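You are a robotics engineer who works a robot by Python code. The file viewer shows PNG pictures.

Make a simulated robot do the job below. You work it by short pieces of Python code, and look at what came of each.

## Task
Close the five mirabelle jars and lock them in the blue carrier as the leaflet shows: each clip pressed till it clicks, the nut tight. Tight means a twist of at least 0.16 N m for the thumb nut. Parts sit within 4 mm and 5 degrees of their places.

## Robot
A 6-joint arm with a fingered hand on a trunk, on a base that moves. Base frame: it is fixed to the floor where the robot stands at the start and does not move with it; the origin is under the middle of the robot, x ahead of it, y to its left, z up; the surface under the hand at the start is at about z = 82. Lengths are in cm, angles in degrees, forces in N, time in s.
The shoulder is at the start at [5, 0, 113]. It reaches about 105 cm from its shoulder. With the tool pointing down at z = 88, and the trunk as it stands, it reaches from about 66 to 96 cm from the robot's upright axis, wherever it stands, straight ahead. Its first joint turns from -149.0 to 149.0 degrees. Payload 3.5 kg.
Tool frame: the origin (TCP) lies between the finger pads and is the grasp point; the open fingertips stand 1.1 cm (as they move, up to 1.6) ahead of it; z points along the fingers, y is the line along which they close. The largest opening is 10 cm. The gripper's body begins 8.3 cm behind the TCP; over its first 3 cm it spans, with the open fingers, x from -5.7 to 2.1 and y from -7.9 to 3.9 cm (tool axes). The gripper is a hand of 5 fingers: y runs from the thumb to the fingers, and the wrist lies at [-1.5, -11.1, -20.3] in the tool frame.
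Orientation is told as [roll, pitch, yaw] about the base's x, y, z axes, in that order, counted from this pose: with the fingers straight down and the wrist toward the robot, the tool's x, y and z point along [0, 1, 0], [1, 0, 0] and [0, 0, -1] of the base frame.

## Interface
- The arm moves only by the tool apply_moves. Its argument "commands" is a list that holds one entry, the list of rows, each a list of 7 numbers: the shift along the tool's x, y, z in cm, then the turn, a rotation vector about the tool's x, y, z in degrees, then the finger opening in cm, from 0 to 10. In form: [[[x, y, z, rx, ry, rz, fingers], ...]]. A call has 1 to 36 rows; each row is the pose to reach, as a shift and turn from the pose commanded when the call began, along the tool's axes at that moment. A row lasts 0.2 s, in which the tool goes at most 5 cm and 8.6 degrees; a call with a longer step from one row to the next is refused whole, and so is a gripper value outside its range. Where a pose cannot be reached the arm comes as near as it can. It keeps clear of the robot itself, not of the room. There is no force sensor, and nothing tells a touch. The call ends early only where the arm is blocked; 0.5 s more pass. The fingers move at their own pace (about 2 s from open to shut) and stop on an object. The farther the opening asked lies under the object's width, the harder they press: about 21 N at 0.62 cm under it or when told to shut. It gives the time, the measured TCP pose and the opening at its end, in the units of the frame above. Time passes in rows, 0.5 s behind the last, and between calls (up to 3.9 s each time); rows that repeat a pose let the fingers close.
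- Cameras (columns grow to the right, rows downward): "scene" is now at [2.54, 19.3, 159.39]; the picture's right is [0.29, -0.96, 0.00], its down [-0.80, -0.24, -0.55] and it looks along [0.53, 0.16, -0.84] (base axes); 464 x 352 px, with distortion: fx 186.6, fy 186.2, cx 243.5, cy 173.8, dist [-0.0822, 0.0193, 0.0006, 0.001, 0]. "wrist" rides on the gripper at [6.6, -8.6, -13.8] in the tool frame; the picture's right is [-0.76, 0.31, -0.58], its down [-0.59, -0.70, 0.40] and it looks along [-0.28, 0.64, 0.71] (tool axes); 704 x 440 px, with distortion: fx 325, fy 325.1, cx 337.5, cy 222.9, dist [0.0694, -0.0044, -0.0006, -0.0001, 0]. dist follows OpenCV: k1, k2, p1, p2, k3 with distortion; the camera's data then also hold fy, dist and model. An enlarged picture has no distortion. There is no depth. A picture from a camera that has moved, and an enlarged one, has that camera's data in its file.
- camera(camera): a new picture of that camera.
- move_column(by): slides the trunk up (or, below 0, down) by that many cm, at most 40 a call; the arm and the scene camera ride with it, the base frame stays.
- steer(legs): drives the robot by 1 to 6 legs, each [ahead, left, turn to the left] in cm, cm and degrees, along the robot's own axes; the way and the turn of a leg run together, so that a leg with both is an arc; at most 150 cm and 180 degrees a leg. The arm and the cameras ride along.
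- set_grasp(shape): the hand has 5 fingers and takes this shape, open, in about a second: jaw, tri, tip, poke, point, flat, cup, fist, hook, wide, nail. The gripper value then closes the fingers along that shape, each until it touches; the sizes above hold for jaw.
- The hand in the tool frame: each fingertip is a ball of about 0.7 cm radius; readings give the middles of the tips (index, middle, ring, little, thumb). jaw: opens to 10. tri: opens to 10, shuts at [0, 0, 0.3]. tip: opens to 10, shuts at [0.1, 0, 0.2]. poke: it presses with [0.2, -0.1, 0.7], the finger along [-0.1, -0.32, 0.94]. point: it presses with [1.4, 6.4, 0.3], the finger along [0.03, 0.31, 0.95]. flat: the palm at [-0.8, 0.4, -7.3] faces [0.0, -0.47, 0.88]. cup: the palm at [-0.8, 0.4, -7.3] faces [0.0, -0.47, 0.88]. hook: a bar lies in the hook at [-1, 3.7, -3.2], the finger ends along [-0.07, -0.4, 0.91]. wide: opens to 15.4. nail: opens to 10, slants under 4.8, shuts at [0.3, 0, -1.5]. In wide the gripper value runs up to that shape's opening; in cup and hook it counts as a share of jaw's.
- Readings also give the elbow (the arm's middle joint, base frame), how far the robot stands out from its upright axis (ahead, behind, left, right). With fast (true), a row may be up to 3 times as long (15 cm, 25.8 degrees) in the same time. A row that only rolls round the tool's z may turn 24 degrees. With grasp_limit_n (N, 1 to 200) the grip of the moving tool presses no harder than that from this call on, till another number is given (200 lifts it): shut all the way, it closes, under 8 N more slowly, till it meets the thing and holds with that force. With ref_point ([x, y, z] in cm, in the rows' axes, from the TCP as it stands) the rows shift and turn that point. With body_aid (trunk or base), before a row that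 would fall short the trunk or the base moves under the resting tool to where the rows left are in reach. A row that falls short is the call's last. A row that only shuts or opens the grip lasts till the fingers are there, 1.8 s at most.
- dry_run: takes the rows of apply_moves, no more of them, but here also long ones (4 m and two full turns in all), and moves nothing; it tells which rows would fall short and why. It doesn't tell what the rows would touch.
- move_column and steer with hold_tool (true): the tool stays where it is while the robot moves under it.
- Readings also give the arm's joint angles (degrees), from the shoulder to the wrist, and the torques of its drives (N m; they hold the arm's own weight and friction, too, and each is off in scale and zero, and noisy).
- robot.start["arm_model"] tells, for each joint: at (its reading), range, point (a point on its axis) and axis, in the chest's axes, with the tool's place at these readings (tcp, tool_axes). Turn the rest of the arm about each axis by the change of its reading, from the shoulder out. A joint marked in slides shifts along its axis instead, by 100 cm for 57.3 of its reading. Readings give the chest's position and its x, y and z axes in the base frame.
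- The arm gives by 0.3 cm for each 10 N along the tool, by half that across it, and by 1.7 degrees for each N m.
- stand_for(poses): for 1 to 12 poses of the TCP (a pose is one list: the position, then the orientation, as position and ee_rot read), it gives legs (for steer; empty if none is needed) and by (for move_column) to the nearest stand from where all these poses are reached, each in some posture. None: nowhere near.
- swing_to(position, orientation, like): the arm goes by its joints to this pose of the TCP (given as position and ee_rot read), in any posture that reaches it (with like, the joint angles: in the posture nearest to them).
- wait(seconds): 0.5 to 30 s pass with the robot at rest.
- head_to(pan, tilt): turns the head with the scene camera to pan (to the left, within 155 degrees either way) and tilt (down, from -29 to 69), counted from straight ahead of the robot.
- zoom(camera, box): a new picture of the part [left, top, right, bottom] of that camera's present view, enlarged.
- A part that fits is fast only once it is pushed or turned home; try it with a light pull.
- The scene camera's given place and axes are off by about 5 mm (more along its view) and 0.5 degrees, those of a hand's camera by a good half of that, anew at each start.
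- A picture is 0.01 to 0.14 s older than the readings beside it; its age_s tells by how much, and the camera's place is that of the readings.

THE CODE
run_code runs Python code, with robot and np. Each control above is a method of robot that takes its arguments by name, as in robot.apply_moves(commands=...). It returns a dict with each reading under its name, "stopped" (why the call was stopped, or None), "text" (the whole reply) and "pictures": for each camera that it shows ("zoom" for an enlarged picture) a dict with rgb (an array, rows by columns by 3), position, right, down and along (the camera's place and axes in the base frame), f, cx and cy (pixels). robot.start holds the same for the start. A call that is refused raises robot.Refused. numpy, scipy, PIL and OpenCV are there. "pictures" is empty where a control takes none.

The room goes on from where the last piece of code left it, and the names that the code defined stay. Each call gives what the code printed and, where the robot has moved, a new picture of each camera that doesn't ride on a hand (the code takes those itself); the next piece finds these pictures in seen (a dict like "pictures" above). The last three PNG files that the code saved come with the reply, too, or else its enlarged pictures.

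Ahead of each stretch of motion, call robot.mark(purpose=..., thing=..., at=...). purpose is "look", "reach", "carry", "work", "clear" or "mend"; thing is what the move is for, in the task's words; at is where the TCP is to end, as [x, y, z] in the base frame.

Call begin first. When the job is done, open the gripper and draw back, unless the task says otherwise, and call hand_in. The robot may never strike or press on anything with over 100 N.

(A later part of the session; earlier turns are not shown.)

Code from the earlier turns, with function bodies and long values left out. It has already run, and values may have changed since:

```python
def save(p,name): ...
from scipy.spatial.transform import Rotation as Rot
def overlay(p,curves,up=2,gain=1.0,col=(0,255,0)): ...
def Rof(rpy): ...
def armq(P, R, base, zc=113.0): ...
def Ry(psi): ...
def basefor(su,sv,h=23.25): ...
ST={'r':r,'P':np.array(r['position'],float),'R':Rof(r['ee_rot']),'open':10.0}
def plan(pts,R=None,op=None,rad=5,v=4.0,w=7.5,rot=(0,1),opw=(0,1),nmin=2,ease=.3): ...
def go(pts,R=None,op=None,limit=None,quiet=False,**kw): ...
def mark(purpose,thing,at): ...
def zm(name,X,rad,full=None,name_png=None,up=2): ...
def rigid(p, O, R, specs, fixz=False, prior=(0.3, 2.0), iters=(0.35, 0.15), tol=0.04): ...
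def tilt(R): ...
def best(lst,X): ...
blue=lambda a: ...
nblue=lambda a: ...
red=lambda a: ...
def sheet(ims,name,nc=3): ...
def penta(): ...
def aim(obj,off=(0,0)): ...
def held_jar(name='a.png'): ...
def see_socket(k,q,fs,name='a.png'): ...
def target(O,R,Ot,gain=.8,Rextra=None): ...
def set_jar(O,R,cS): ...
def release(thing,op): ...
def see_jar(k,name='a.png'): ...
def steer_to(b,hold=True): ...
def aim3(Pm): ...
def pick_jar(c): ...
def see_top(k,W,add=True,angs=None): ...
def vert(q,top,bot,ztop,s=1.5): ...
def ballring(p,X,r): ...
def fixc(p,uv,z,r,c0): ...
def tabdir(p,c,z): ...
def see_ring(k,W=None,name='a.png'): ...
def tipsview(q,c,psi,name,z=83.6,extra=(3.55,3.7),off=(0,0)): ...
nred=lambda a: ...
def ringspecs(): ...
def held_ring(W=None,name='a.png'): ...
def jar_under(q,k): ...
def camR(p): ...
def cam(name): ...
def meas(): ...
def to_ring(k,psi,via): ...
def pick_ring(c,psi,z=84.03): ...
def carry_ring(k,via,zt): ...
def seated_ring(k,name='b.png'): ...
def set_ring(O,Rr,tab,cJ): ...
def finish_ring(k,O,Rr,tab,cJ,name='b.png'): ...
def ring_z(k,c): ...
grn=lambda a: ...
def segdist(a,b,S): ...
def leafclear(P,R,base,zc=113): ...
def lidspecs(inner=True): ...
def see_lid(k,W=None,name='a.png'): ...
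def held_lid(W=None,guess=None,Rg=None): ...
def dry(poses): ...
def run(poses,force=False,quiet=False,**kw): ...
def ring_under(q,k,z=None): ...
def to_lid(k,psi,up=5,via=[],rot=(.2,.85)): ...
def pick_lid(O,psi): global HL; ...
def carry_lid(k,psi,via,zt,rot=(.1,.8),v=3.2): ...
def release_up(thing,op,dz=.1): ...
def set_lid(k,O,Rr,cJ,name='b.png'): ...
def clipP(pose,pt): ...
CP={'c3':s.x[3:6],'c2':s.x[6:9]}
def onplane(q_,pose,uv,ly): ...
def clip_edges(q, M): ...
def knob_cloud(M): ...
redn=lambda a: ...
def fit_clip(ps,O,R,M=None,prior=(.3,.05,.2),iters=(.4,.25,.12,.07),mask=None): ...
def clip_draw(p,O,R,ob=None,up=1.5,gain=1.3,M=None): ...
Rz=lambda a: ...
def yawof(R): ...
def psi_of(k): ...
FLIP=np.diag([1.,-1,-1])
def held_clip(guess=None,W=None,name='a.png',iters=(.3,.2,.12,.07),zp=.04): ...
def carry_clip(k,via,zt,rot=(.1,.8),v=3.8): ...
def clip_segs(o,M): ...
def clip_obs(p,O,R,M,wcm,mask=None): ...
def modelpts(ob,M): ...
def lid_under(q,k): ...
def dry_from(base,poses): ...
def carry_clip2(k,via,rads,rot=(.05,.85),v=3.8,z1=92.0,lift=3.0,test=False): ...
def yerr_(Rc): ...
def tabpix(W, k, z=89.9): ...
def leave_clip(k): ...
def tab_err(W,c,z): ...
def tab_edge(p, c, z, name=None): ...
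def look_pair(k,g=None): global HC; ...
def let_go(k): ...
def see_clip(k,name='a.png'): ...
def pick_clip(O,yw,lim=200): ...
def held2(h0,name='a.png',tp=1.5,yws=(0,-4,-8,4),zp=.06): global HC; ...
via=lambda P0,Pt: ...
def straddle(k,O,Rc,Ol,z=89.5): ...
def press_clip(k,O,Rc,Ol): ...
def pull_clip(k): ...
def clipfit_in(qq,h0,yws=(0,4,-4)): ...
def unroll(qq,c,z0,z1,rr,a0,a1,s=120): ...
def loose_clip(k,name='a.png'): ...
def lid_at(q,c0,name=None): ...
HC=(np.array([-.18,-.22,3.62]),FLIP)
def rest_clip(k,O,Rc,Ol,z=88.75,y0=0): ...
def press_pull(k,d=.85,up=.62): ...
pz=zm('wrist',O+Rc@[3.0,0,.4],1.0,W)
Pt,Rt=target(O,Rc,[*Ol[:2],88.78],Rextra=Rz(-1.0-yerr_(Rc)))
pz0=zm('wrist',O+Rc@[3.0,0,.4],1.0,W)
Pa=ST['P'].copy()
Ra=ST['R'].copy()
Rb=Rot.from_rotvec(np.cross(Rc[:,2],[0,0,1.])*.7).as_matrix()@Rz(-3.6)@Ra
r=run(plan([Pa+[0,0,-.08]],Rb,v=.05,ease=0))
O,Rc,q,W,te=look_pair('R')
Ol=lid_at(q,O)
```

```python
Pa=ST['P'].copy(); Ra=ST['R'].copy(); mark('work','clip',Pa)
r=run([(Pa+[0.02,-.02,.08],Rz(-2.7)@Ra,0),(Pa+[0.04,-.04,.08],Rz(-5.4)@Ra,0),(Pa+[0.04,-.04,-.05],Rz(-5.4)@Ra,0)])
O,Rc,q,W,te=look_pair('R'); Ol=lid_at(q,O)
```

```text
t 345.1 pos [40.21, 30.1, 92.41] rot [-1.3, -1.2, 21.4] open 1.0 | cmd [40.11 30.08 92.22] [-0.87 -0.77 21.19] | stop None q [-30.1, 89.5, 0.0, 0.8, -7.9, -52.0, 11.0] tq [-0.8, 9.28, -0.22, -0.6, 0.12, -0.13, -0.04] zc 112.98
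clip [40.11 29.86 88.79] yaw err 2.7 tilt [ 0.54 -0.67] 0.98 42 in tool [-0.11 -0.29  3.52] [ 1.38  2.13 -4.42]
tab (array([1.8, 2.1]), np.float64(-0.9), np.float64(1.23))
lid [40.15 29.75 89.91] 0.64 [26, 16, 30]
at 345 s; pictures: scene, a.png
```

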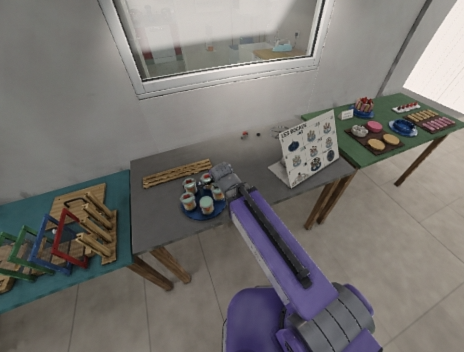

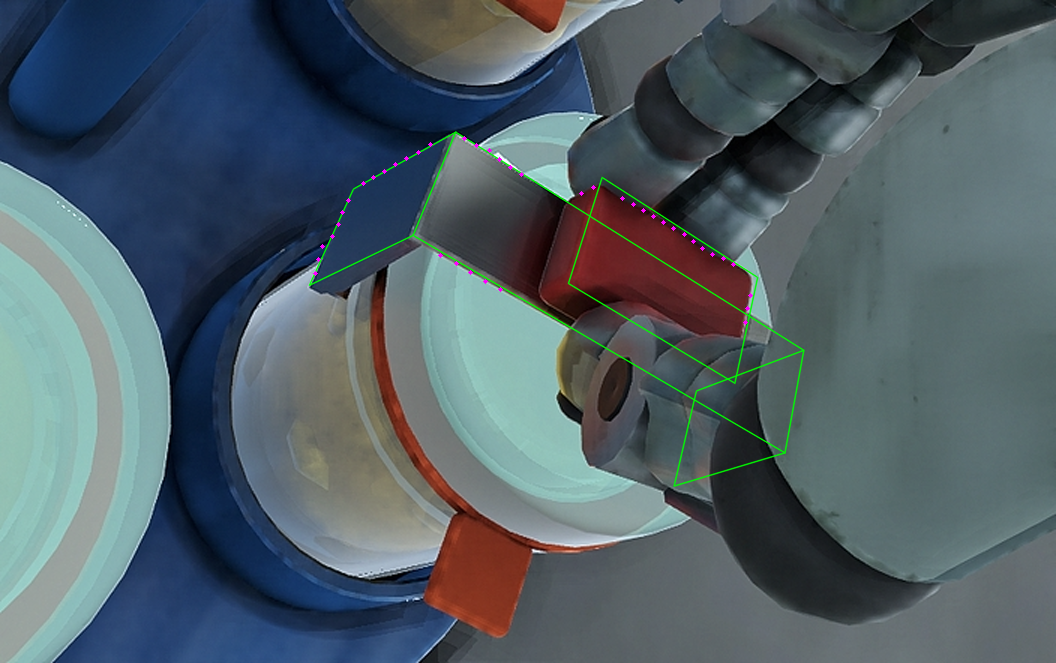

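```python
Pa=ST['P'].copy(); Pt=Pa+[0,0,-1.1]; mark('work','clip',Pt)
r=run(plan([Pt],v=.3,ease=0)); print(r['fingertips'])
O,Rc,q1,W1,te=look_pair('R'); Ol=lid_at(q1,O)
pz1=zm('wrist',O+Rc@[3.0,0,.4],1.0,W1); save(overlay(pz1,[],1.5,1.6),'b.png')
```

```text
t 346.3 pos [40.17, 30.09, 92.27] rot [-1.1, -1.3, 21.1] open 1.23 | cmd [40.11 30.08 91.12] [-0.87 -0.77 21.19] | stop None q [-30.1, 89.2, 0.0, 0.8, -8.0, -51.8, 11.4] tq [-0.56, -4.4, -0.29, -1.17, 0.27, -3.05, -0.24] zc 112.9
[[0.92, 1.16, 0.35], [-0.65, 1.18, 0.29], [-2.32, -1.95, -5.57], [-3.22, -1.71, -6.35], [-0.13, -1.29, 0.17]]
clip [40.07 29.69 88.88] yaw err 1.8 tilt [ 0.3  -0.33] 0.96 42 in tool [-0.16 -0.25  3.44] [ 1.31  1.52 -3.8 ]
tab (array([-0. ,  0.2]), np.float64(1.0), np.float64(1.23))
lid [40.08 29.61 90.05] 0.52 [26, 16, 29]
at 346 s; pictures: scene, a.png, b.png
```

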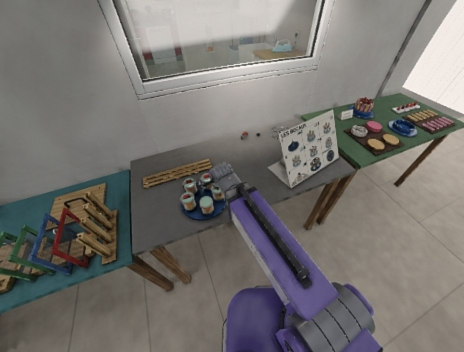

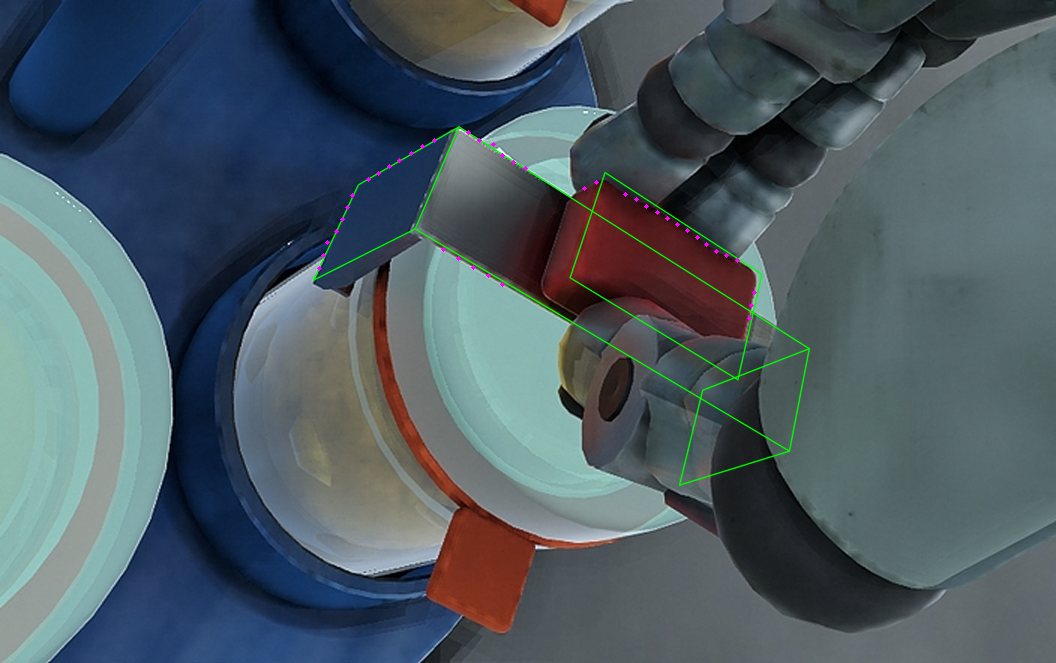

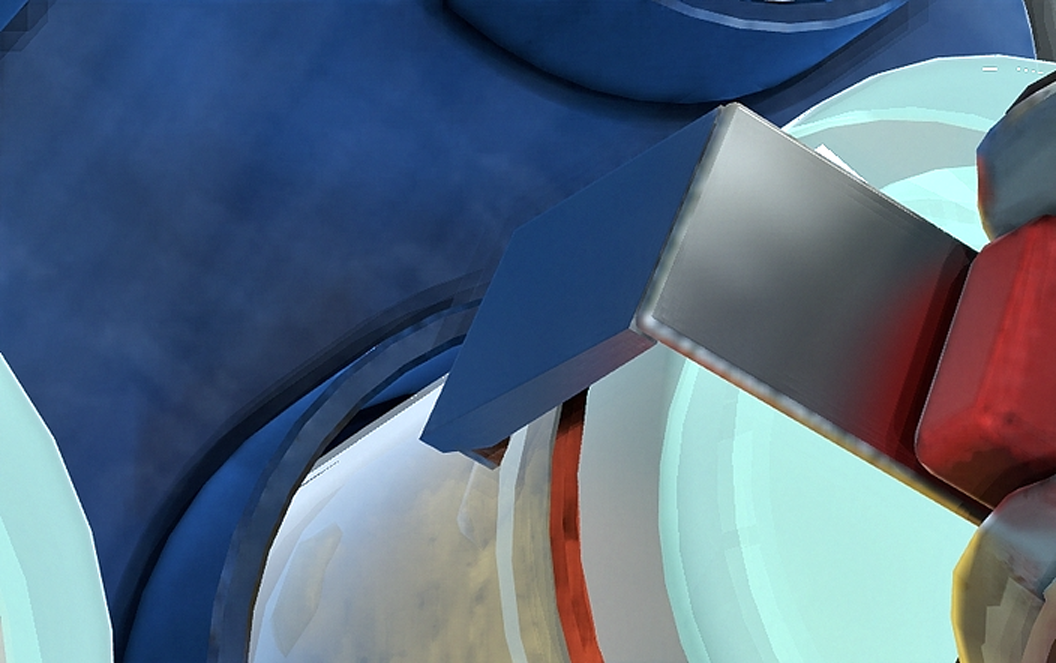

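```python
Pt=ST['P'].copy(); Pt[2]=92.62; mark('work','clip',Pt)
r=run(plan([Pt],v=.4,ease=.2))
O,Rc,q,W,te=look_pair('R'); Ol=lid_at(q,O)
pz2=zm('wrist',O+Rc@[3.0,0,.4],1.0,W); save(overlay(pz2,[],1.5,1.6),'b.png')
```

```text
t 347.6 pos [40.18, 30.16, 92.58] rot [-1.1, -0.6, 20.9] open 1.16 | cmd [40.11 30.08 92.62] [-0.87 -0.77 21.19] | stop None q [-30.1, 89.8, 0.0, 0.8, -8.0, -52.7, 11.4] tq [0.02, 14.2, 0.34, -0.77, -0.02, 0.81, -0.14] zc 113.0
clip [40.   29.81 89.23] yaw err 1.0 tilt [1.12 0.47] 1.0 42 in tool [-0.14 -0.29  3.44] [ 1.85  1.1  -3.1 ]
tab (array([1.8, 0.8]), np.float64(-1.7), np.float64(1.23))
lid [40.07 29.73 90.23] 0.58 [26, 16, 30]
at 348 s; pictures: scene, a.png, b.png
```

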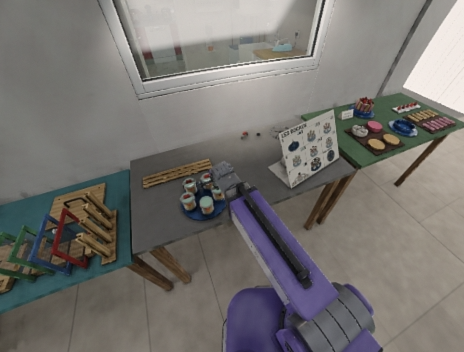

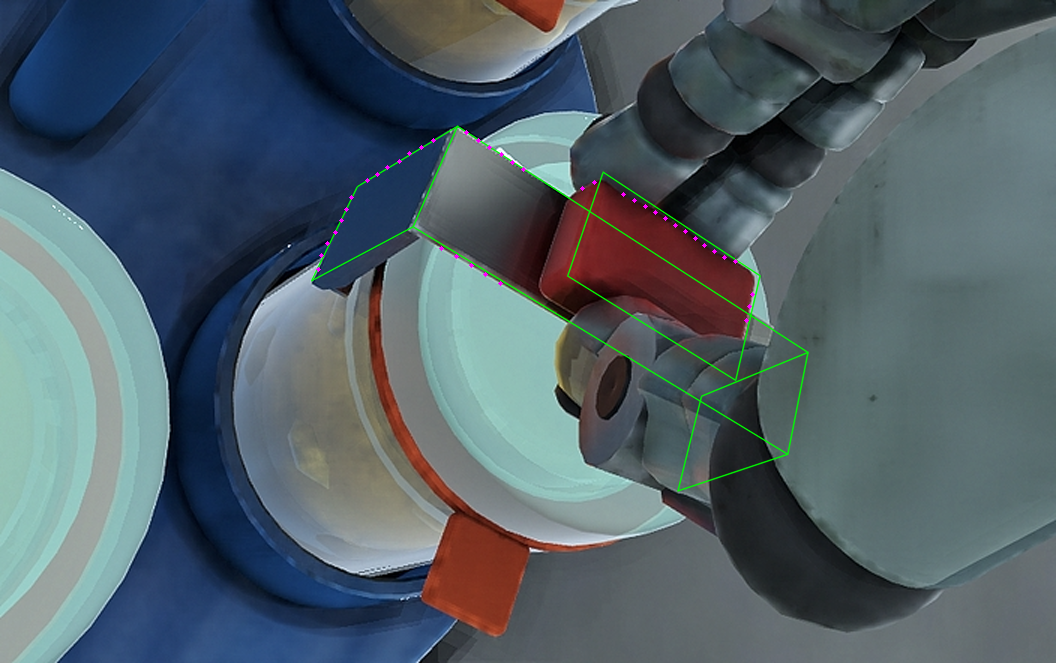

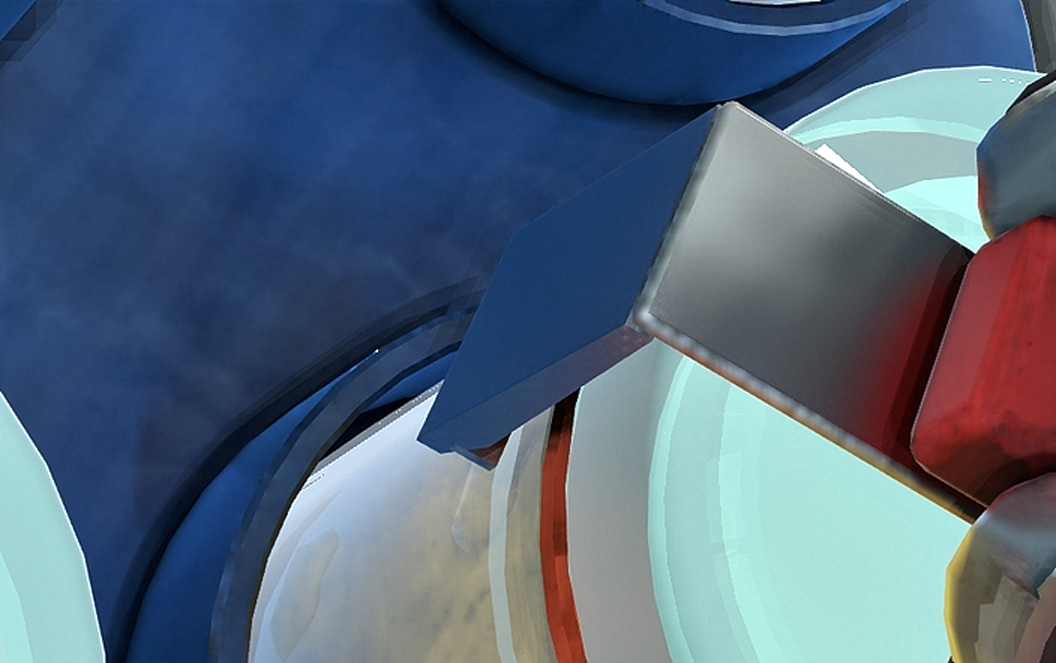

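```python
Pt=ST['P']+[0,0,.35]; mark('work','clip',Pt)
r=run(plan([Pt],v=.2,ease=0))
O,Rc,q,W,te=look_pair('R'); Ol=lid_at(q,O)
pz3=zm('wrist',O+Rc@[3.0,0,.4],1.0,W); save(overlay(pz3,[],1.5,1.6),'b.png')
```

```text
t 348.5 pos [40.25, 30.1, 92.93] rot [-1.1, -0.6, 20.9] open 1.16 | cmd [40.11 30.08 92.97] [-0.87 -0.77 21.19] | stop None q [-30.1, 90.2, 0.0, 0.8, -7.9, -53.1, 11.3] tq [0.64, 14.98, -0.08, -0.28, -0.03, 0.76, -0.19] zc 113.01
clip [40.02 29.9  89.57] yaw err 0.8 tilt [1.83 0.07] 1.0 42 in tool [-0.07 -0.31  3.44] [ 2.4   1.74 -3.01]
tab (array([0.9, 0.2]), np.float64(-5.4), np.float64(1.2))
lid [40.11 29.85 90.29] 0.63 [26, 12, 30]
at 349 s; pictures: scene, a.png, b.png
```

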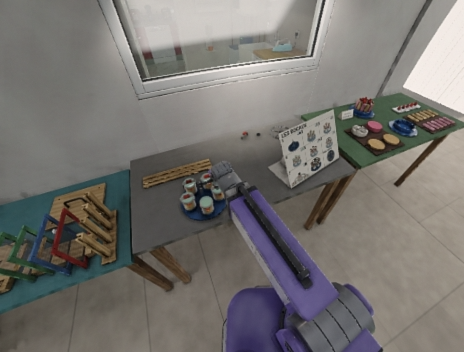

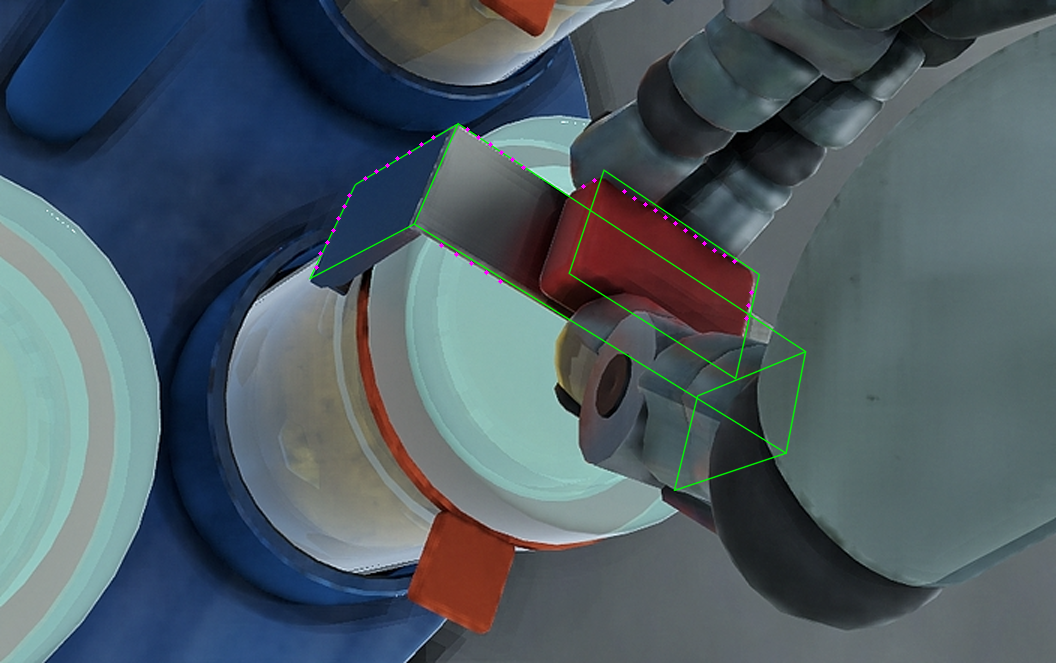

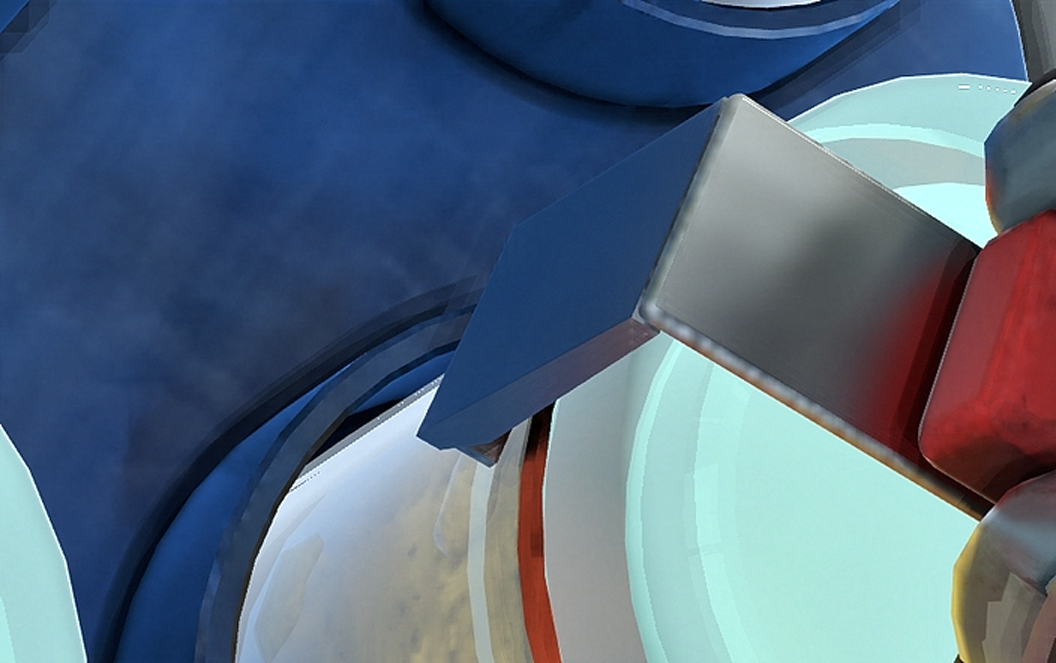

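```python
Pa=ST['P']+[0.05,0,-.62]; Rr=Rot.from_rotvec(np.cross(Rc[:,2],[0,0,1.])*.5).as_matrix()@Rz(-.5)@ST['R']; mark('mend','clip',Pa)
r=run([(Pa+[0,0,.25],Rr,0),(Pa,Rr,0),(Pa,Rr,2.4)],grasp_limit_n=8)
O,Rc,q=loose_clip('R'); Ol=lid_at(q,O); print(r['fingertips'])
```

```text
t 350.4 pos [40.26, 30.19, 92.35] rot [-1.0, -1.7, 20.5] open 2.66 | cmd [40.16 30.08 92.35] [-1.16 -1.64 20.7 ] | stop None q [-30.4, 89.4, 0.0, 0.6, -8.7, -51.5, 12.6] tq [-0.4, 11.12, 0.27, -1.35, 0.12, 0.07, -0.17] zc 113.02
clip [40.11 29.85 89.06] -3.9 [-0.41 -0.61] 0.9574468085106383 in tool [-0.19 -0.35  3.46]
tab (array([0.8, 2. ]), np.float64(0.2), np.float64(1.25))
lid [40.05 29.77 90.2 ] 0.5 [26, 16, 23]
[[0.85, 1.78, 0.4], [-0.86, 1.96, 0.31], [-2.3, -1.72, -4.42], [-3.29, -1.68, -5.26], [-0.04, -2.01, 0.19]]
at 350 s; pictures: scene, a.png
```

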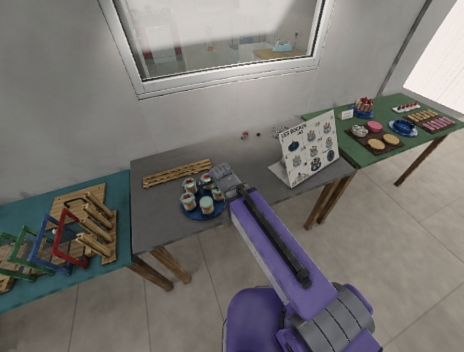

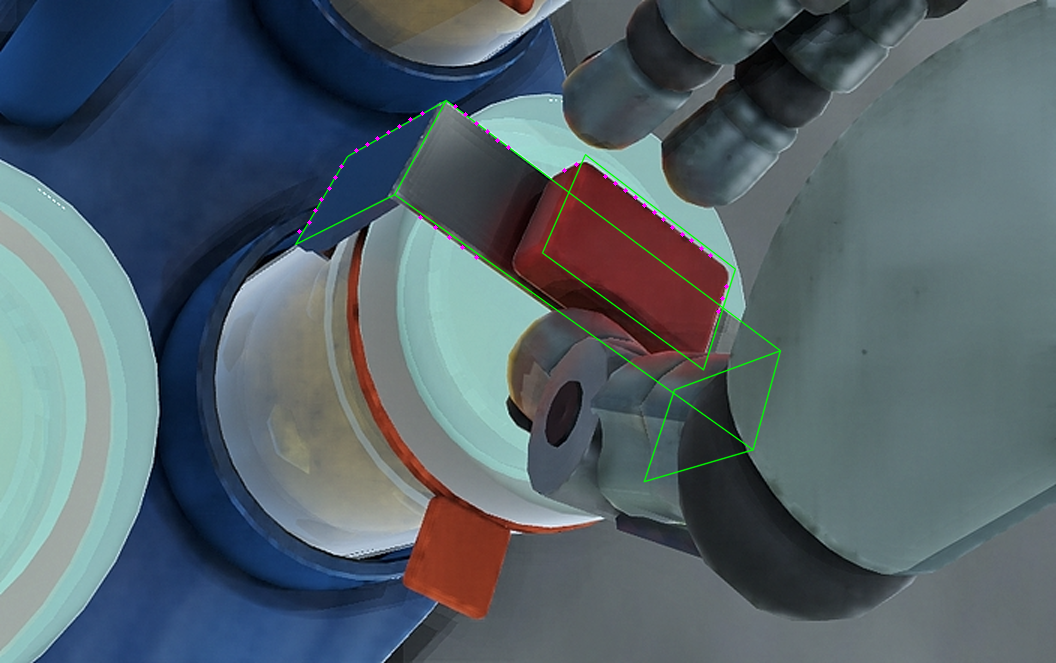

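```python
Rt=Ry(yerr_(Rc)); Pt=aim3(O-Rt@np.array([-.12,-.2,3.76]))+[0,0,.1]; print(Pt-ST['P'])
mark('mend','clip',Pt)
r=run([(Pt+[0,0,.05],Rt,2.4),(Pt,Rt,2.4),(Pt,Rt,2.4),(Pt,Rt,0),(Pt,Rt,0)],grasp_limit_n=8)
HC=(np.array([-.12,-.22,3.74]),FLIP)
O,Rc,q,W,te=look_pair('R'); Ol=lid_at(q,O); print(r['fingertips'])
```

```text
[ 0.   -0.14  0.39]
t 352.8 pos [40.19, 30.01, 92.74] rot [0.1, 0.0, 19.2] open 1.32 | cmd [40.16 29.94 92.74] [ 0.    0.   19.16] | stop None q [-29.9, 90.0, 0.0, 0.9, -7.8, -53.7, 13.2] tq [0.34, 14.39, -0.14, -0.14, -0.1, 0.85, -0.11] zc 113.01
clip [40.04 29.8  88.93] yaw err -4.6 tilt [ 0.66 -0.24] 0.98 42 in tool [-0.1  -0.18  3.72] [0.57 0.36 0.66]
tab (array([1.5, 0.2]), np.float64(-1.8), np.float64(1.23))
lid [39.96 29.74 90.04] 0.49 [26, 15, 28]
[[0.91, 1.26, 0.36], [-0.98, 1.3, 0.32], [-2.25, -1.87, -4.87], [-3.03, -1.78, -5.81], [0.01, -1.36, 0.28]]
at 353 s; pictures: scene, a.png
```

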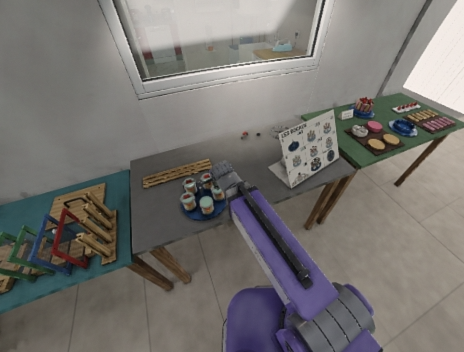

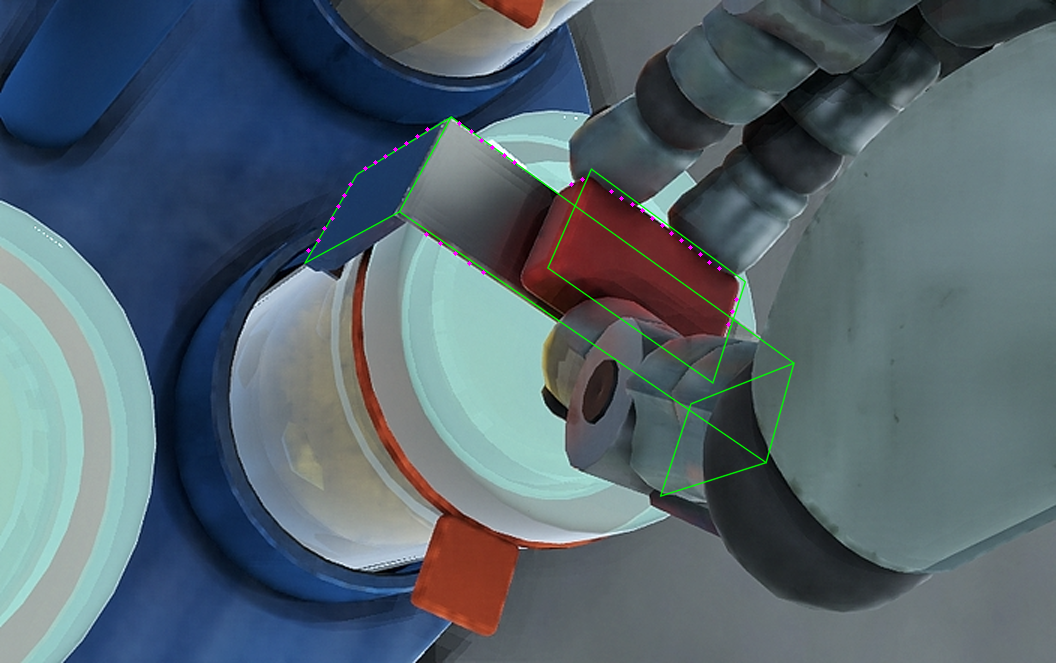

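```python
Pa=ST['P'].copy(); Ra=ST['R'].copy(); d=np.r_[np.clip(Ol[:2]-O[:2],-.08,.08),0]; mark('work','clip',Pa+d-[0,0,.25])
r=run([(Pa+d/2,Rz(2.6)@Ra,0),(Pa+d,Rz(5.2)@Ra,0),(Pa+d-[0,0,.25],Rz(5.2)@Ra,0)])
O,Rc,q,W,te=look_pair('R'); Ol=lid_at(q,O); print(r['fingertips'])
```

```text
t 353.7 pos [40.06, 29.88, 92.5] rot [0.0, 0.1, 24.1] open 1.14 | cmd [40.08 29.88 92.49] [ 0.    0.   24.36] | stop None q [-28.8, 89.9, 0.0, 0.8, -3.5, -53.0, 5.8] tq [0.61, 11.96, -0.38, -0.7, -0.06, 0.64, -0.17] zc 113.02
clip [39.96 29.81 88.82] yaw err 1.1 tilt [ 0.16 -0.28] 0.96 42 in tool [-0.06 -0.15  3.68] [-0.03  0.31 -0.12]
tab (array([0.6, 1.2]), np.float64(-2.2), np.float64(1.22))
lid [39.97 29.8  89.98] 0.6 [26, 16, 29]
[[0.84, 1.2, 0.3], [-0.91, 1.29, 0.34], [-2.27, -1.98, -5.47], [-3.2, -1.65, -6.27], [0.01, -1.36, 0.28]]
at 354 s; pictures: scene, a.png
```

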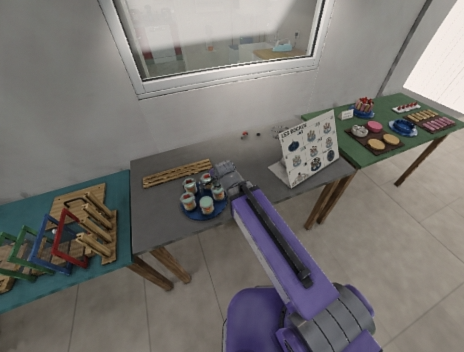

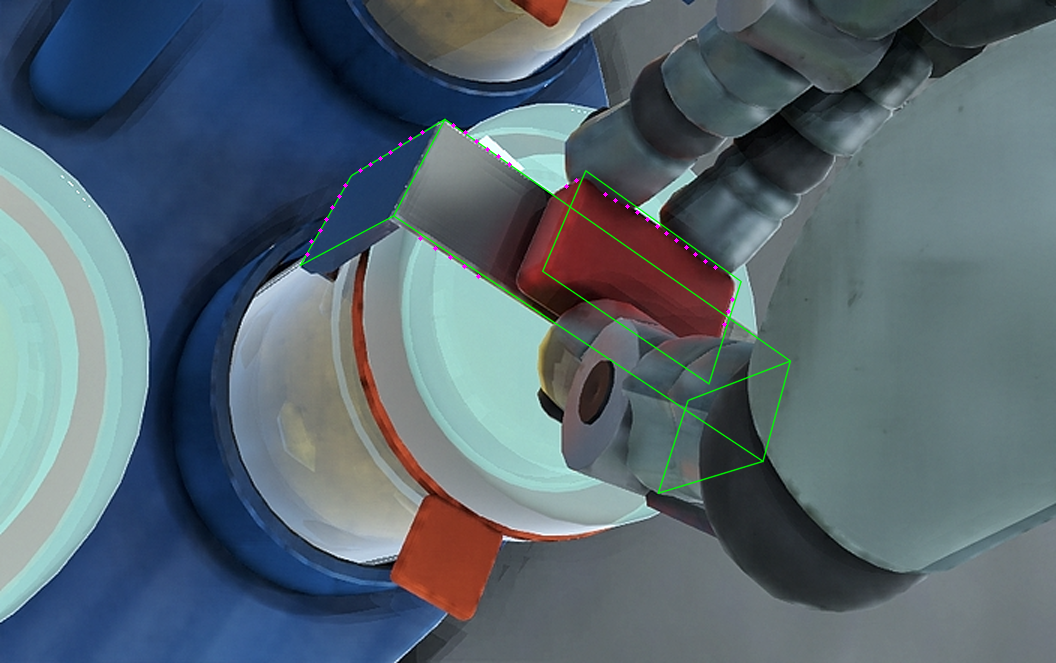

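```python
Pa=ST['P'].copy(); Ra=ST['R']; mark('work','clip',Pa-[0,0,.85])
r=run([(Pa-[0,0,z],Ra,0) for z in (.1,.2,.3,.55,.85,.85)],grasp_limit_n=20); print(r['fingertips'])
O1,Rc,q1,W1,te=look_pair('R'); l1=lid_at(q1,O1); save(overlay(q1,[],1.5,1.3),'b.png')
Pt=Pa+[0,0,.62]; mark('work','clip',Pt)
r=run(plan([Pt],v=.5,ease=0),grasp_limit_n=12)
O,Rc,q,W,te=look_pair('R'); l2=lid_at(q,O)
```

```text
t 355.0 pos [40.05, 29.95, 92.24] rot [0.1, 0.1, 24.1] open 1.03 | cmd [40.08 29.88 91.64] [ 0.    0.   24.36] | stop None q [-28.8, 89.6, 0.0, 0.9, -3.4, -52.7, 5.8] tq [0.44, 3.03, -0.22, -0.02, -0.24, -1.37, -0.36] zc 112.96
[[0.84, 1.2, 0.3], [-1.06, 1.17, 0.26], [-2.28, -1.98, -5.47], [-3.13, -1.75, -6.17], [-0.07, -1.3, 0.2]]
clip [40.07 29.74 88.76] yaw err 0.8 tilt [-0.48 -0.35] 0.89 42 in tool [-0.15 -0.11  3.55] [-0.6   0.02  0.18]
tab (array([1.4, 1.5]), np.float64(0.1), np.float64(1.22))
lid [40.06 29.7  90.03] 0.55 [26, 13, 30]
t 356.1 pos [40.18, 29.89, 92.78] rot [0.0, 0.2, 24.1] open 1.14 | cmd [40.08 29.88 93.11] [ 0.    0.   24.36] | stop None q [-28.8, 90.4, 0.0, 0.9, -3.5, -53.5, 5.8] tq [-0.84, 16.4, -0.62, -0.27, 0.01, 1.17, -0.08] zc 113.09
clip [39.97 29.8  89.3 ] yaw err 0.5 tilt [ 0.51 -0.95] 0.98 41 in tool [ 0.04 -0.24  3.59] [-0.05  1.12  0.45]
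tab (array([1.5, 2.1]), np.float64(-0.3), np.float64(1.22))
lid [39.69 29.8  90.32] 0.93 [14, 7, 30]
at 356 s; pictures: scene, b.png, a.png
```

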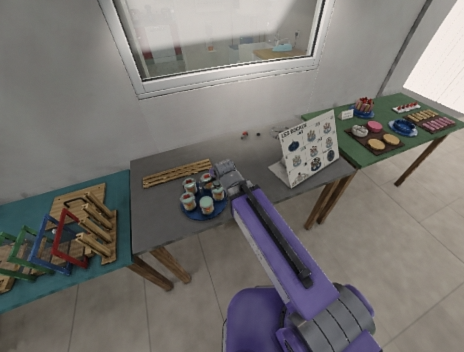

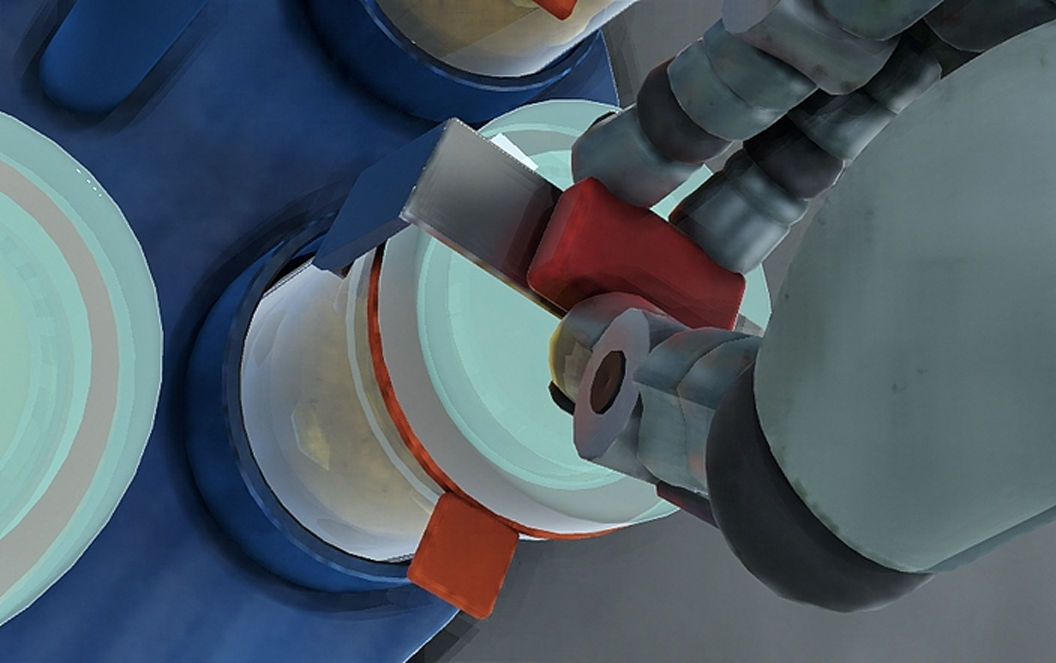

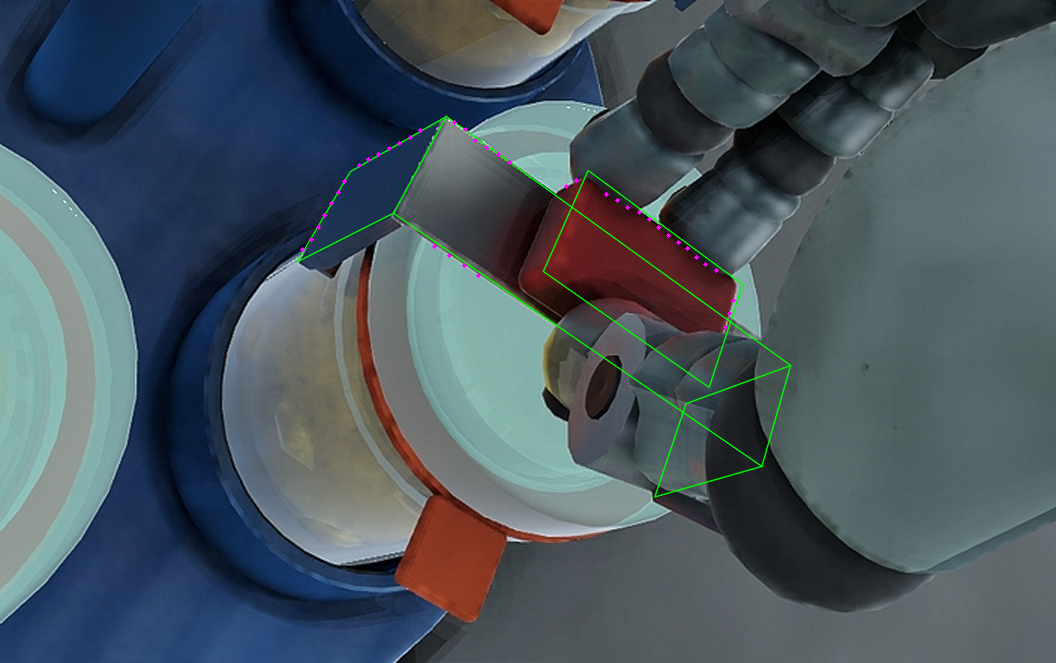

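```python
sp=[(0,2.85,None,lambda q_:np.r_[np.linspace(140,185,20),np.linspace(222,235,6)]),(1.2,2.85,None,lambda q_:np.r_[np.linspace(62,82,8),np.linspace(-50,-20,10)]),(.7,2.2,None,lambda q_:np.linspace(145,225,30))]
O_,R_,fs,e=rigid(q,[*O[:2],O[2]+1.15],np.eye(3),sp,prior=(.15,.3),iters=(.25,.15,.08)); print('lid',O_,e,'clip-lid',O[2]-O_[2])
Pt=ST['P']+[0,0,-.72]; mark('work','clip',Pt)
r=run(plan([Pt],v=.36,ease=0))
O,Rc,q,W,te=look_pair('R')
if abs(yerr_(Rc))<2.5: let_go('R')
```

```text
lid [40.02 29.74 90.51] 0.8785094240794376 clip-lid -1.208767752348649
t 356.9 pos [40.18, 29.85, 92.53] rot [-0.1, 0.1, 24.1] open 1.19 | cmd [40.08 29.88 92.39] [ 0.    0.   24.36] | stop None q [-28.8, 89.7, 0.0, 0.8, -3.5, -52.8, 5.8] tq [-0.6, 11.43, 0.05, -0.61, 0.0, 0.31, -0.16] zc 113.11
clip [40.09 29.68 88.81] yaw err 0.5 tilt [-0.33 -0.01] 0.96 42 in tool [-0.04 -0.17  3.63] [-0.27 -0.01  0.47]
tab (array([2. , 0.4]), np.float64(1.1), np.float64(1.23))
t 358.9 pos [40.07, 29.93, 92.25] rot [0.0, 0.1, 24.1] open 3.73 | cmd [40.08 29.88 92.39] [ 0.    0.   24.36] | stop None q [-28.8, 89.6, 0.0, 0.8, -3.5, -52.8, 5.9] tq [-0.53, 13.52, -0.64, -0.36, -0.06, 0.71, -0.08] zc 113.1
set [40.04 29.77 88.85] 1.8 [-0.04 -0.59] 1.0
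tab (array([-0. ,  0.9]), np.float64(0.2), np.float64(1.23))
at 359 s; pictures: scene, a.png, b.png
```

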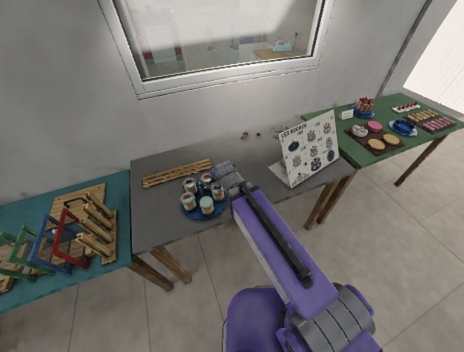

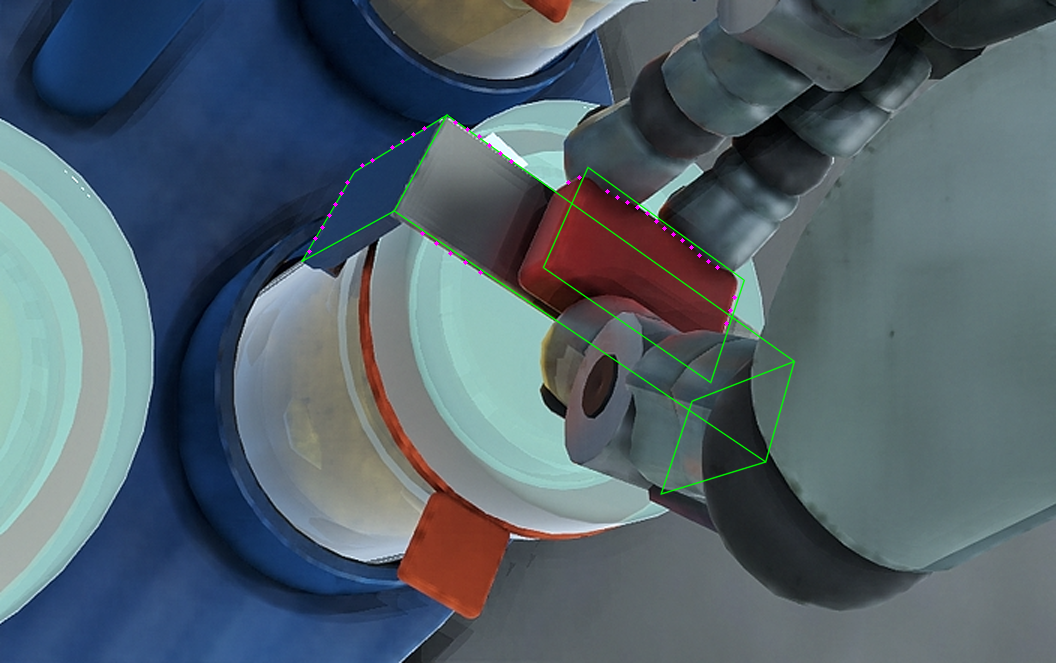

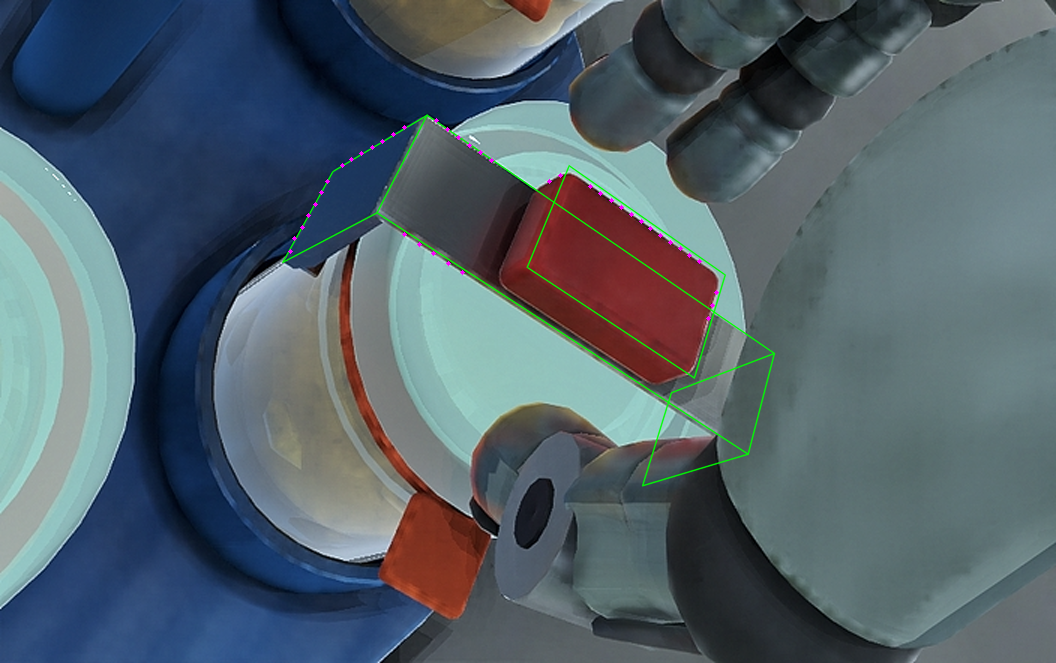

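```python
Pa=ST['P'].copy(); c=CP['c5']; Rt=Rof([0,0,c[2]+90]); Ph=np.array([c[0],c[1],88.8])
for s in [(13,9),(15,13),(14,12),(13,12),(12,11)]:
    b=basefor(*s,0); print(s,np.round(armq(Ph,Rt,b),1),np.round(armq(Ph-[0,0,3],Rt,b),1),np.round(leafclear(Ph,Rt,b),1),np.round(leafclear(Ph-[0,0,3],Rt,b),1))
bD=basefor(13.5,12.5,0)
Pu=Pa+[.8,.3,4.3]
mark('clear','clip',Pu); r=go([Pa+[0,0,2.5],Pu],v=2.5,rad=1.5,op=3.2)
mark('reach','clip',Ph-[0,0,2.9]); r=steer_to(bD,hold=False); ST['open']=3.2
```

```text
(13, 9) [ 78.1 -70.   33.6 -66.8] [ 78.3 -68.1  34.1 -68.1] [ 8.5 25.9] [ 8.2 26.1]
(15, 13) [ 78.3 -71.8  34.4 -69.6] [ 78.5 -70.   34.8 -71. ] [10.  25.9] [ 9.8 26.1]
(14, 12) [ 78.7 -71.3  34.2 -68.8] [ 78.9 -69.5  34.6 -70.1] [ 9.5 25.9] [ 9.3 26.1]
(13, 12) [ 79.5 -71.1  34.1 -68.4] [ 79.7 -69.3  34.5 -69.7] [ 9.3 25.9] [ 9.2 26.1]
(12, 11) [ 79.9 -70.5  33.8 -67.6] [ 80.1 -68.8  34.3 -68.8] [ 8.9 25.9] [ 8.7 26.1]
t 359.8 pos [40.76, 30.29, 96.52] rot [0.0, 0.2, 24.1] open 3.11 | cmd [40.88 30.18 96.69] [ 0.    0.   24.36] | stop None q [-28.7, 94.5, 0.0, 1.4, -3.2, -57.7, 5.4] tq [0.42, 14.79, -0.06, 2.03, 0.08, 0.74, -0.13] zc 113.1
t: 361.9
position: [61.11, 46.73, 96.51]
ee_rot: [0.0, 0.2, 24.1]
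opening: 3.35
shape: tri
fingertips: [[0.86, 2.35, 0.42], [-0.9, 2.32, 0.46], [-2.35, -1.7, -4.14], [-3.24, -1.59, -4.88], [-0.08, -2.44, 0.26]]
joint angles: [-28.7, 94.5, 0.0, 1.4, -3.2, -57.7, 5.4]
joint torques: [0.36, 14.31, -0.17, 1.89, -0.06, 0.81, -0.15]
elbow: [42.61, 36.05, 116.52]
trunk travel left (down, up): [-62.5, 8.5]
robot x, y, heading: [2.43, 16.57, -0.0]
stands out: [64.6, 35.0, 34.0, 31.0]
chest position: [2.54, 16.76, 112.92]
chest axes: [[1.0, -0.0009, -0.0006], [0.0009, 1.0, -0.0014], [0.0006, 0.0014, 1.0]]
head pan, tilt: [0.1, 48.0]
at 362 s; pictures: scene
```

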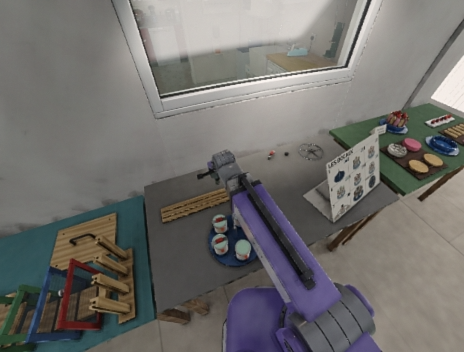

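```python
SD=cam('scene')
ZD={'wheel':zm('scene',[95,-9,83],9.5,SD),'hub':zm('scene',[95,-9,83.5],3,SD),'nut':zm('scene',[93,7,83],3,SD),'c5':zm('scene',[91.3,16.7,84],4,SD),'leaf':zm('scene',[58.65,0.79,108.5],6,SD)}
save(overlay(ZD['wheel'],[],2.2,1.2),'a.png'); save(overlay(ZD['nut'],[],2.2,1.2),'b.png'); save(overlay(ZD['leaf'],[np.array([[58.65,0.79,108.5]])],2,1.0),'c.png')
```

```text
at 362 s; pictures: a.png, b.png, c.png
```

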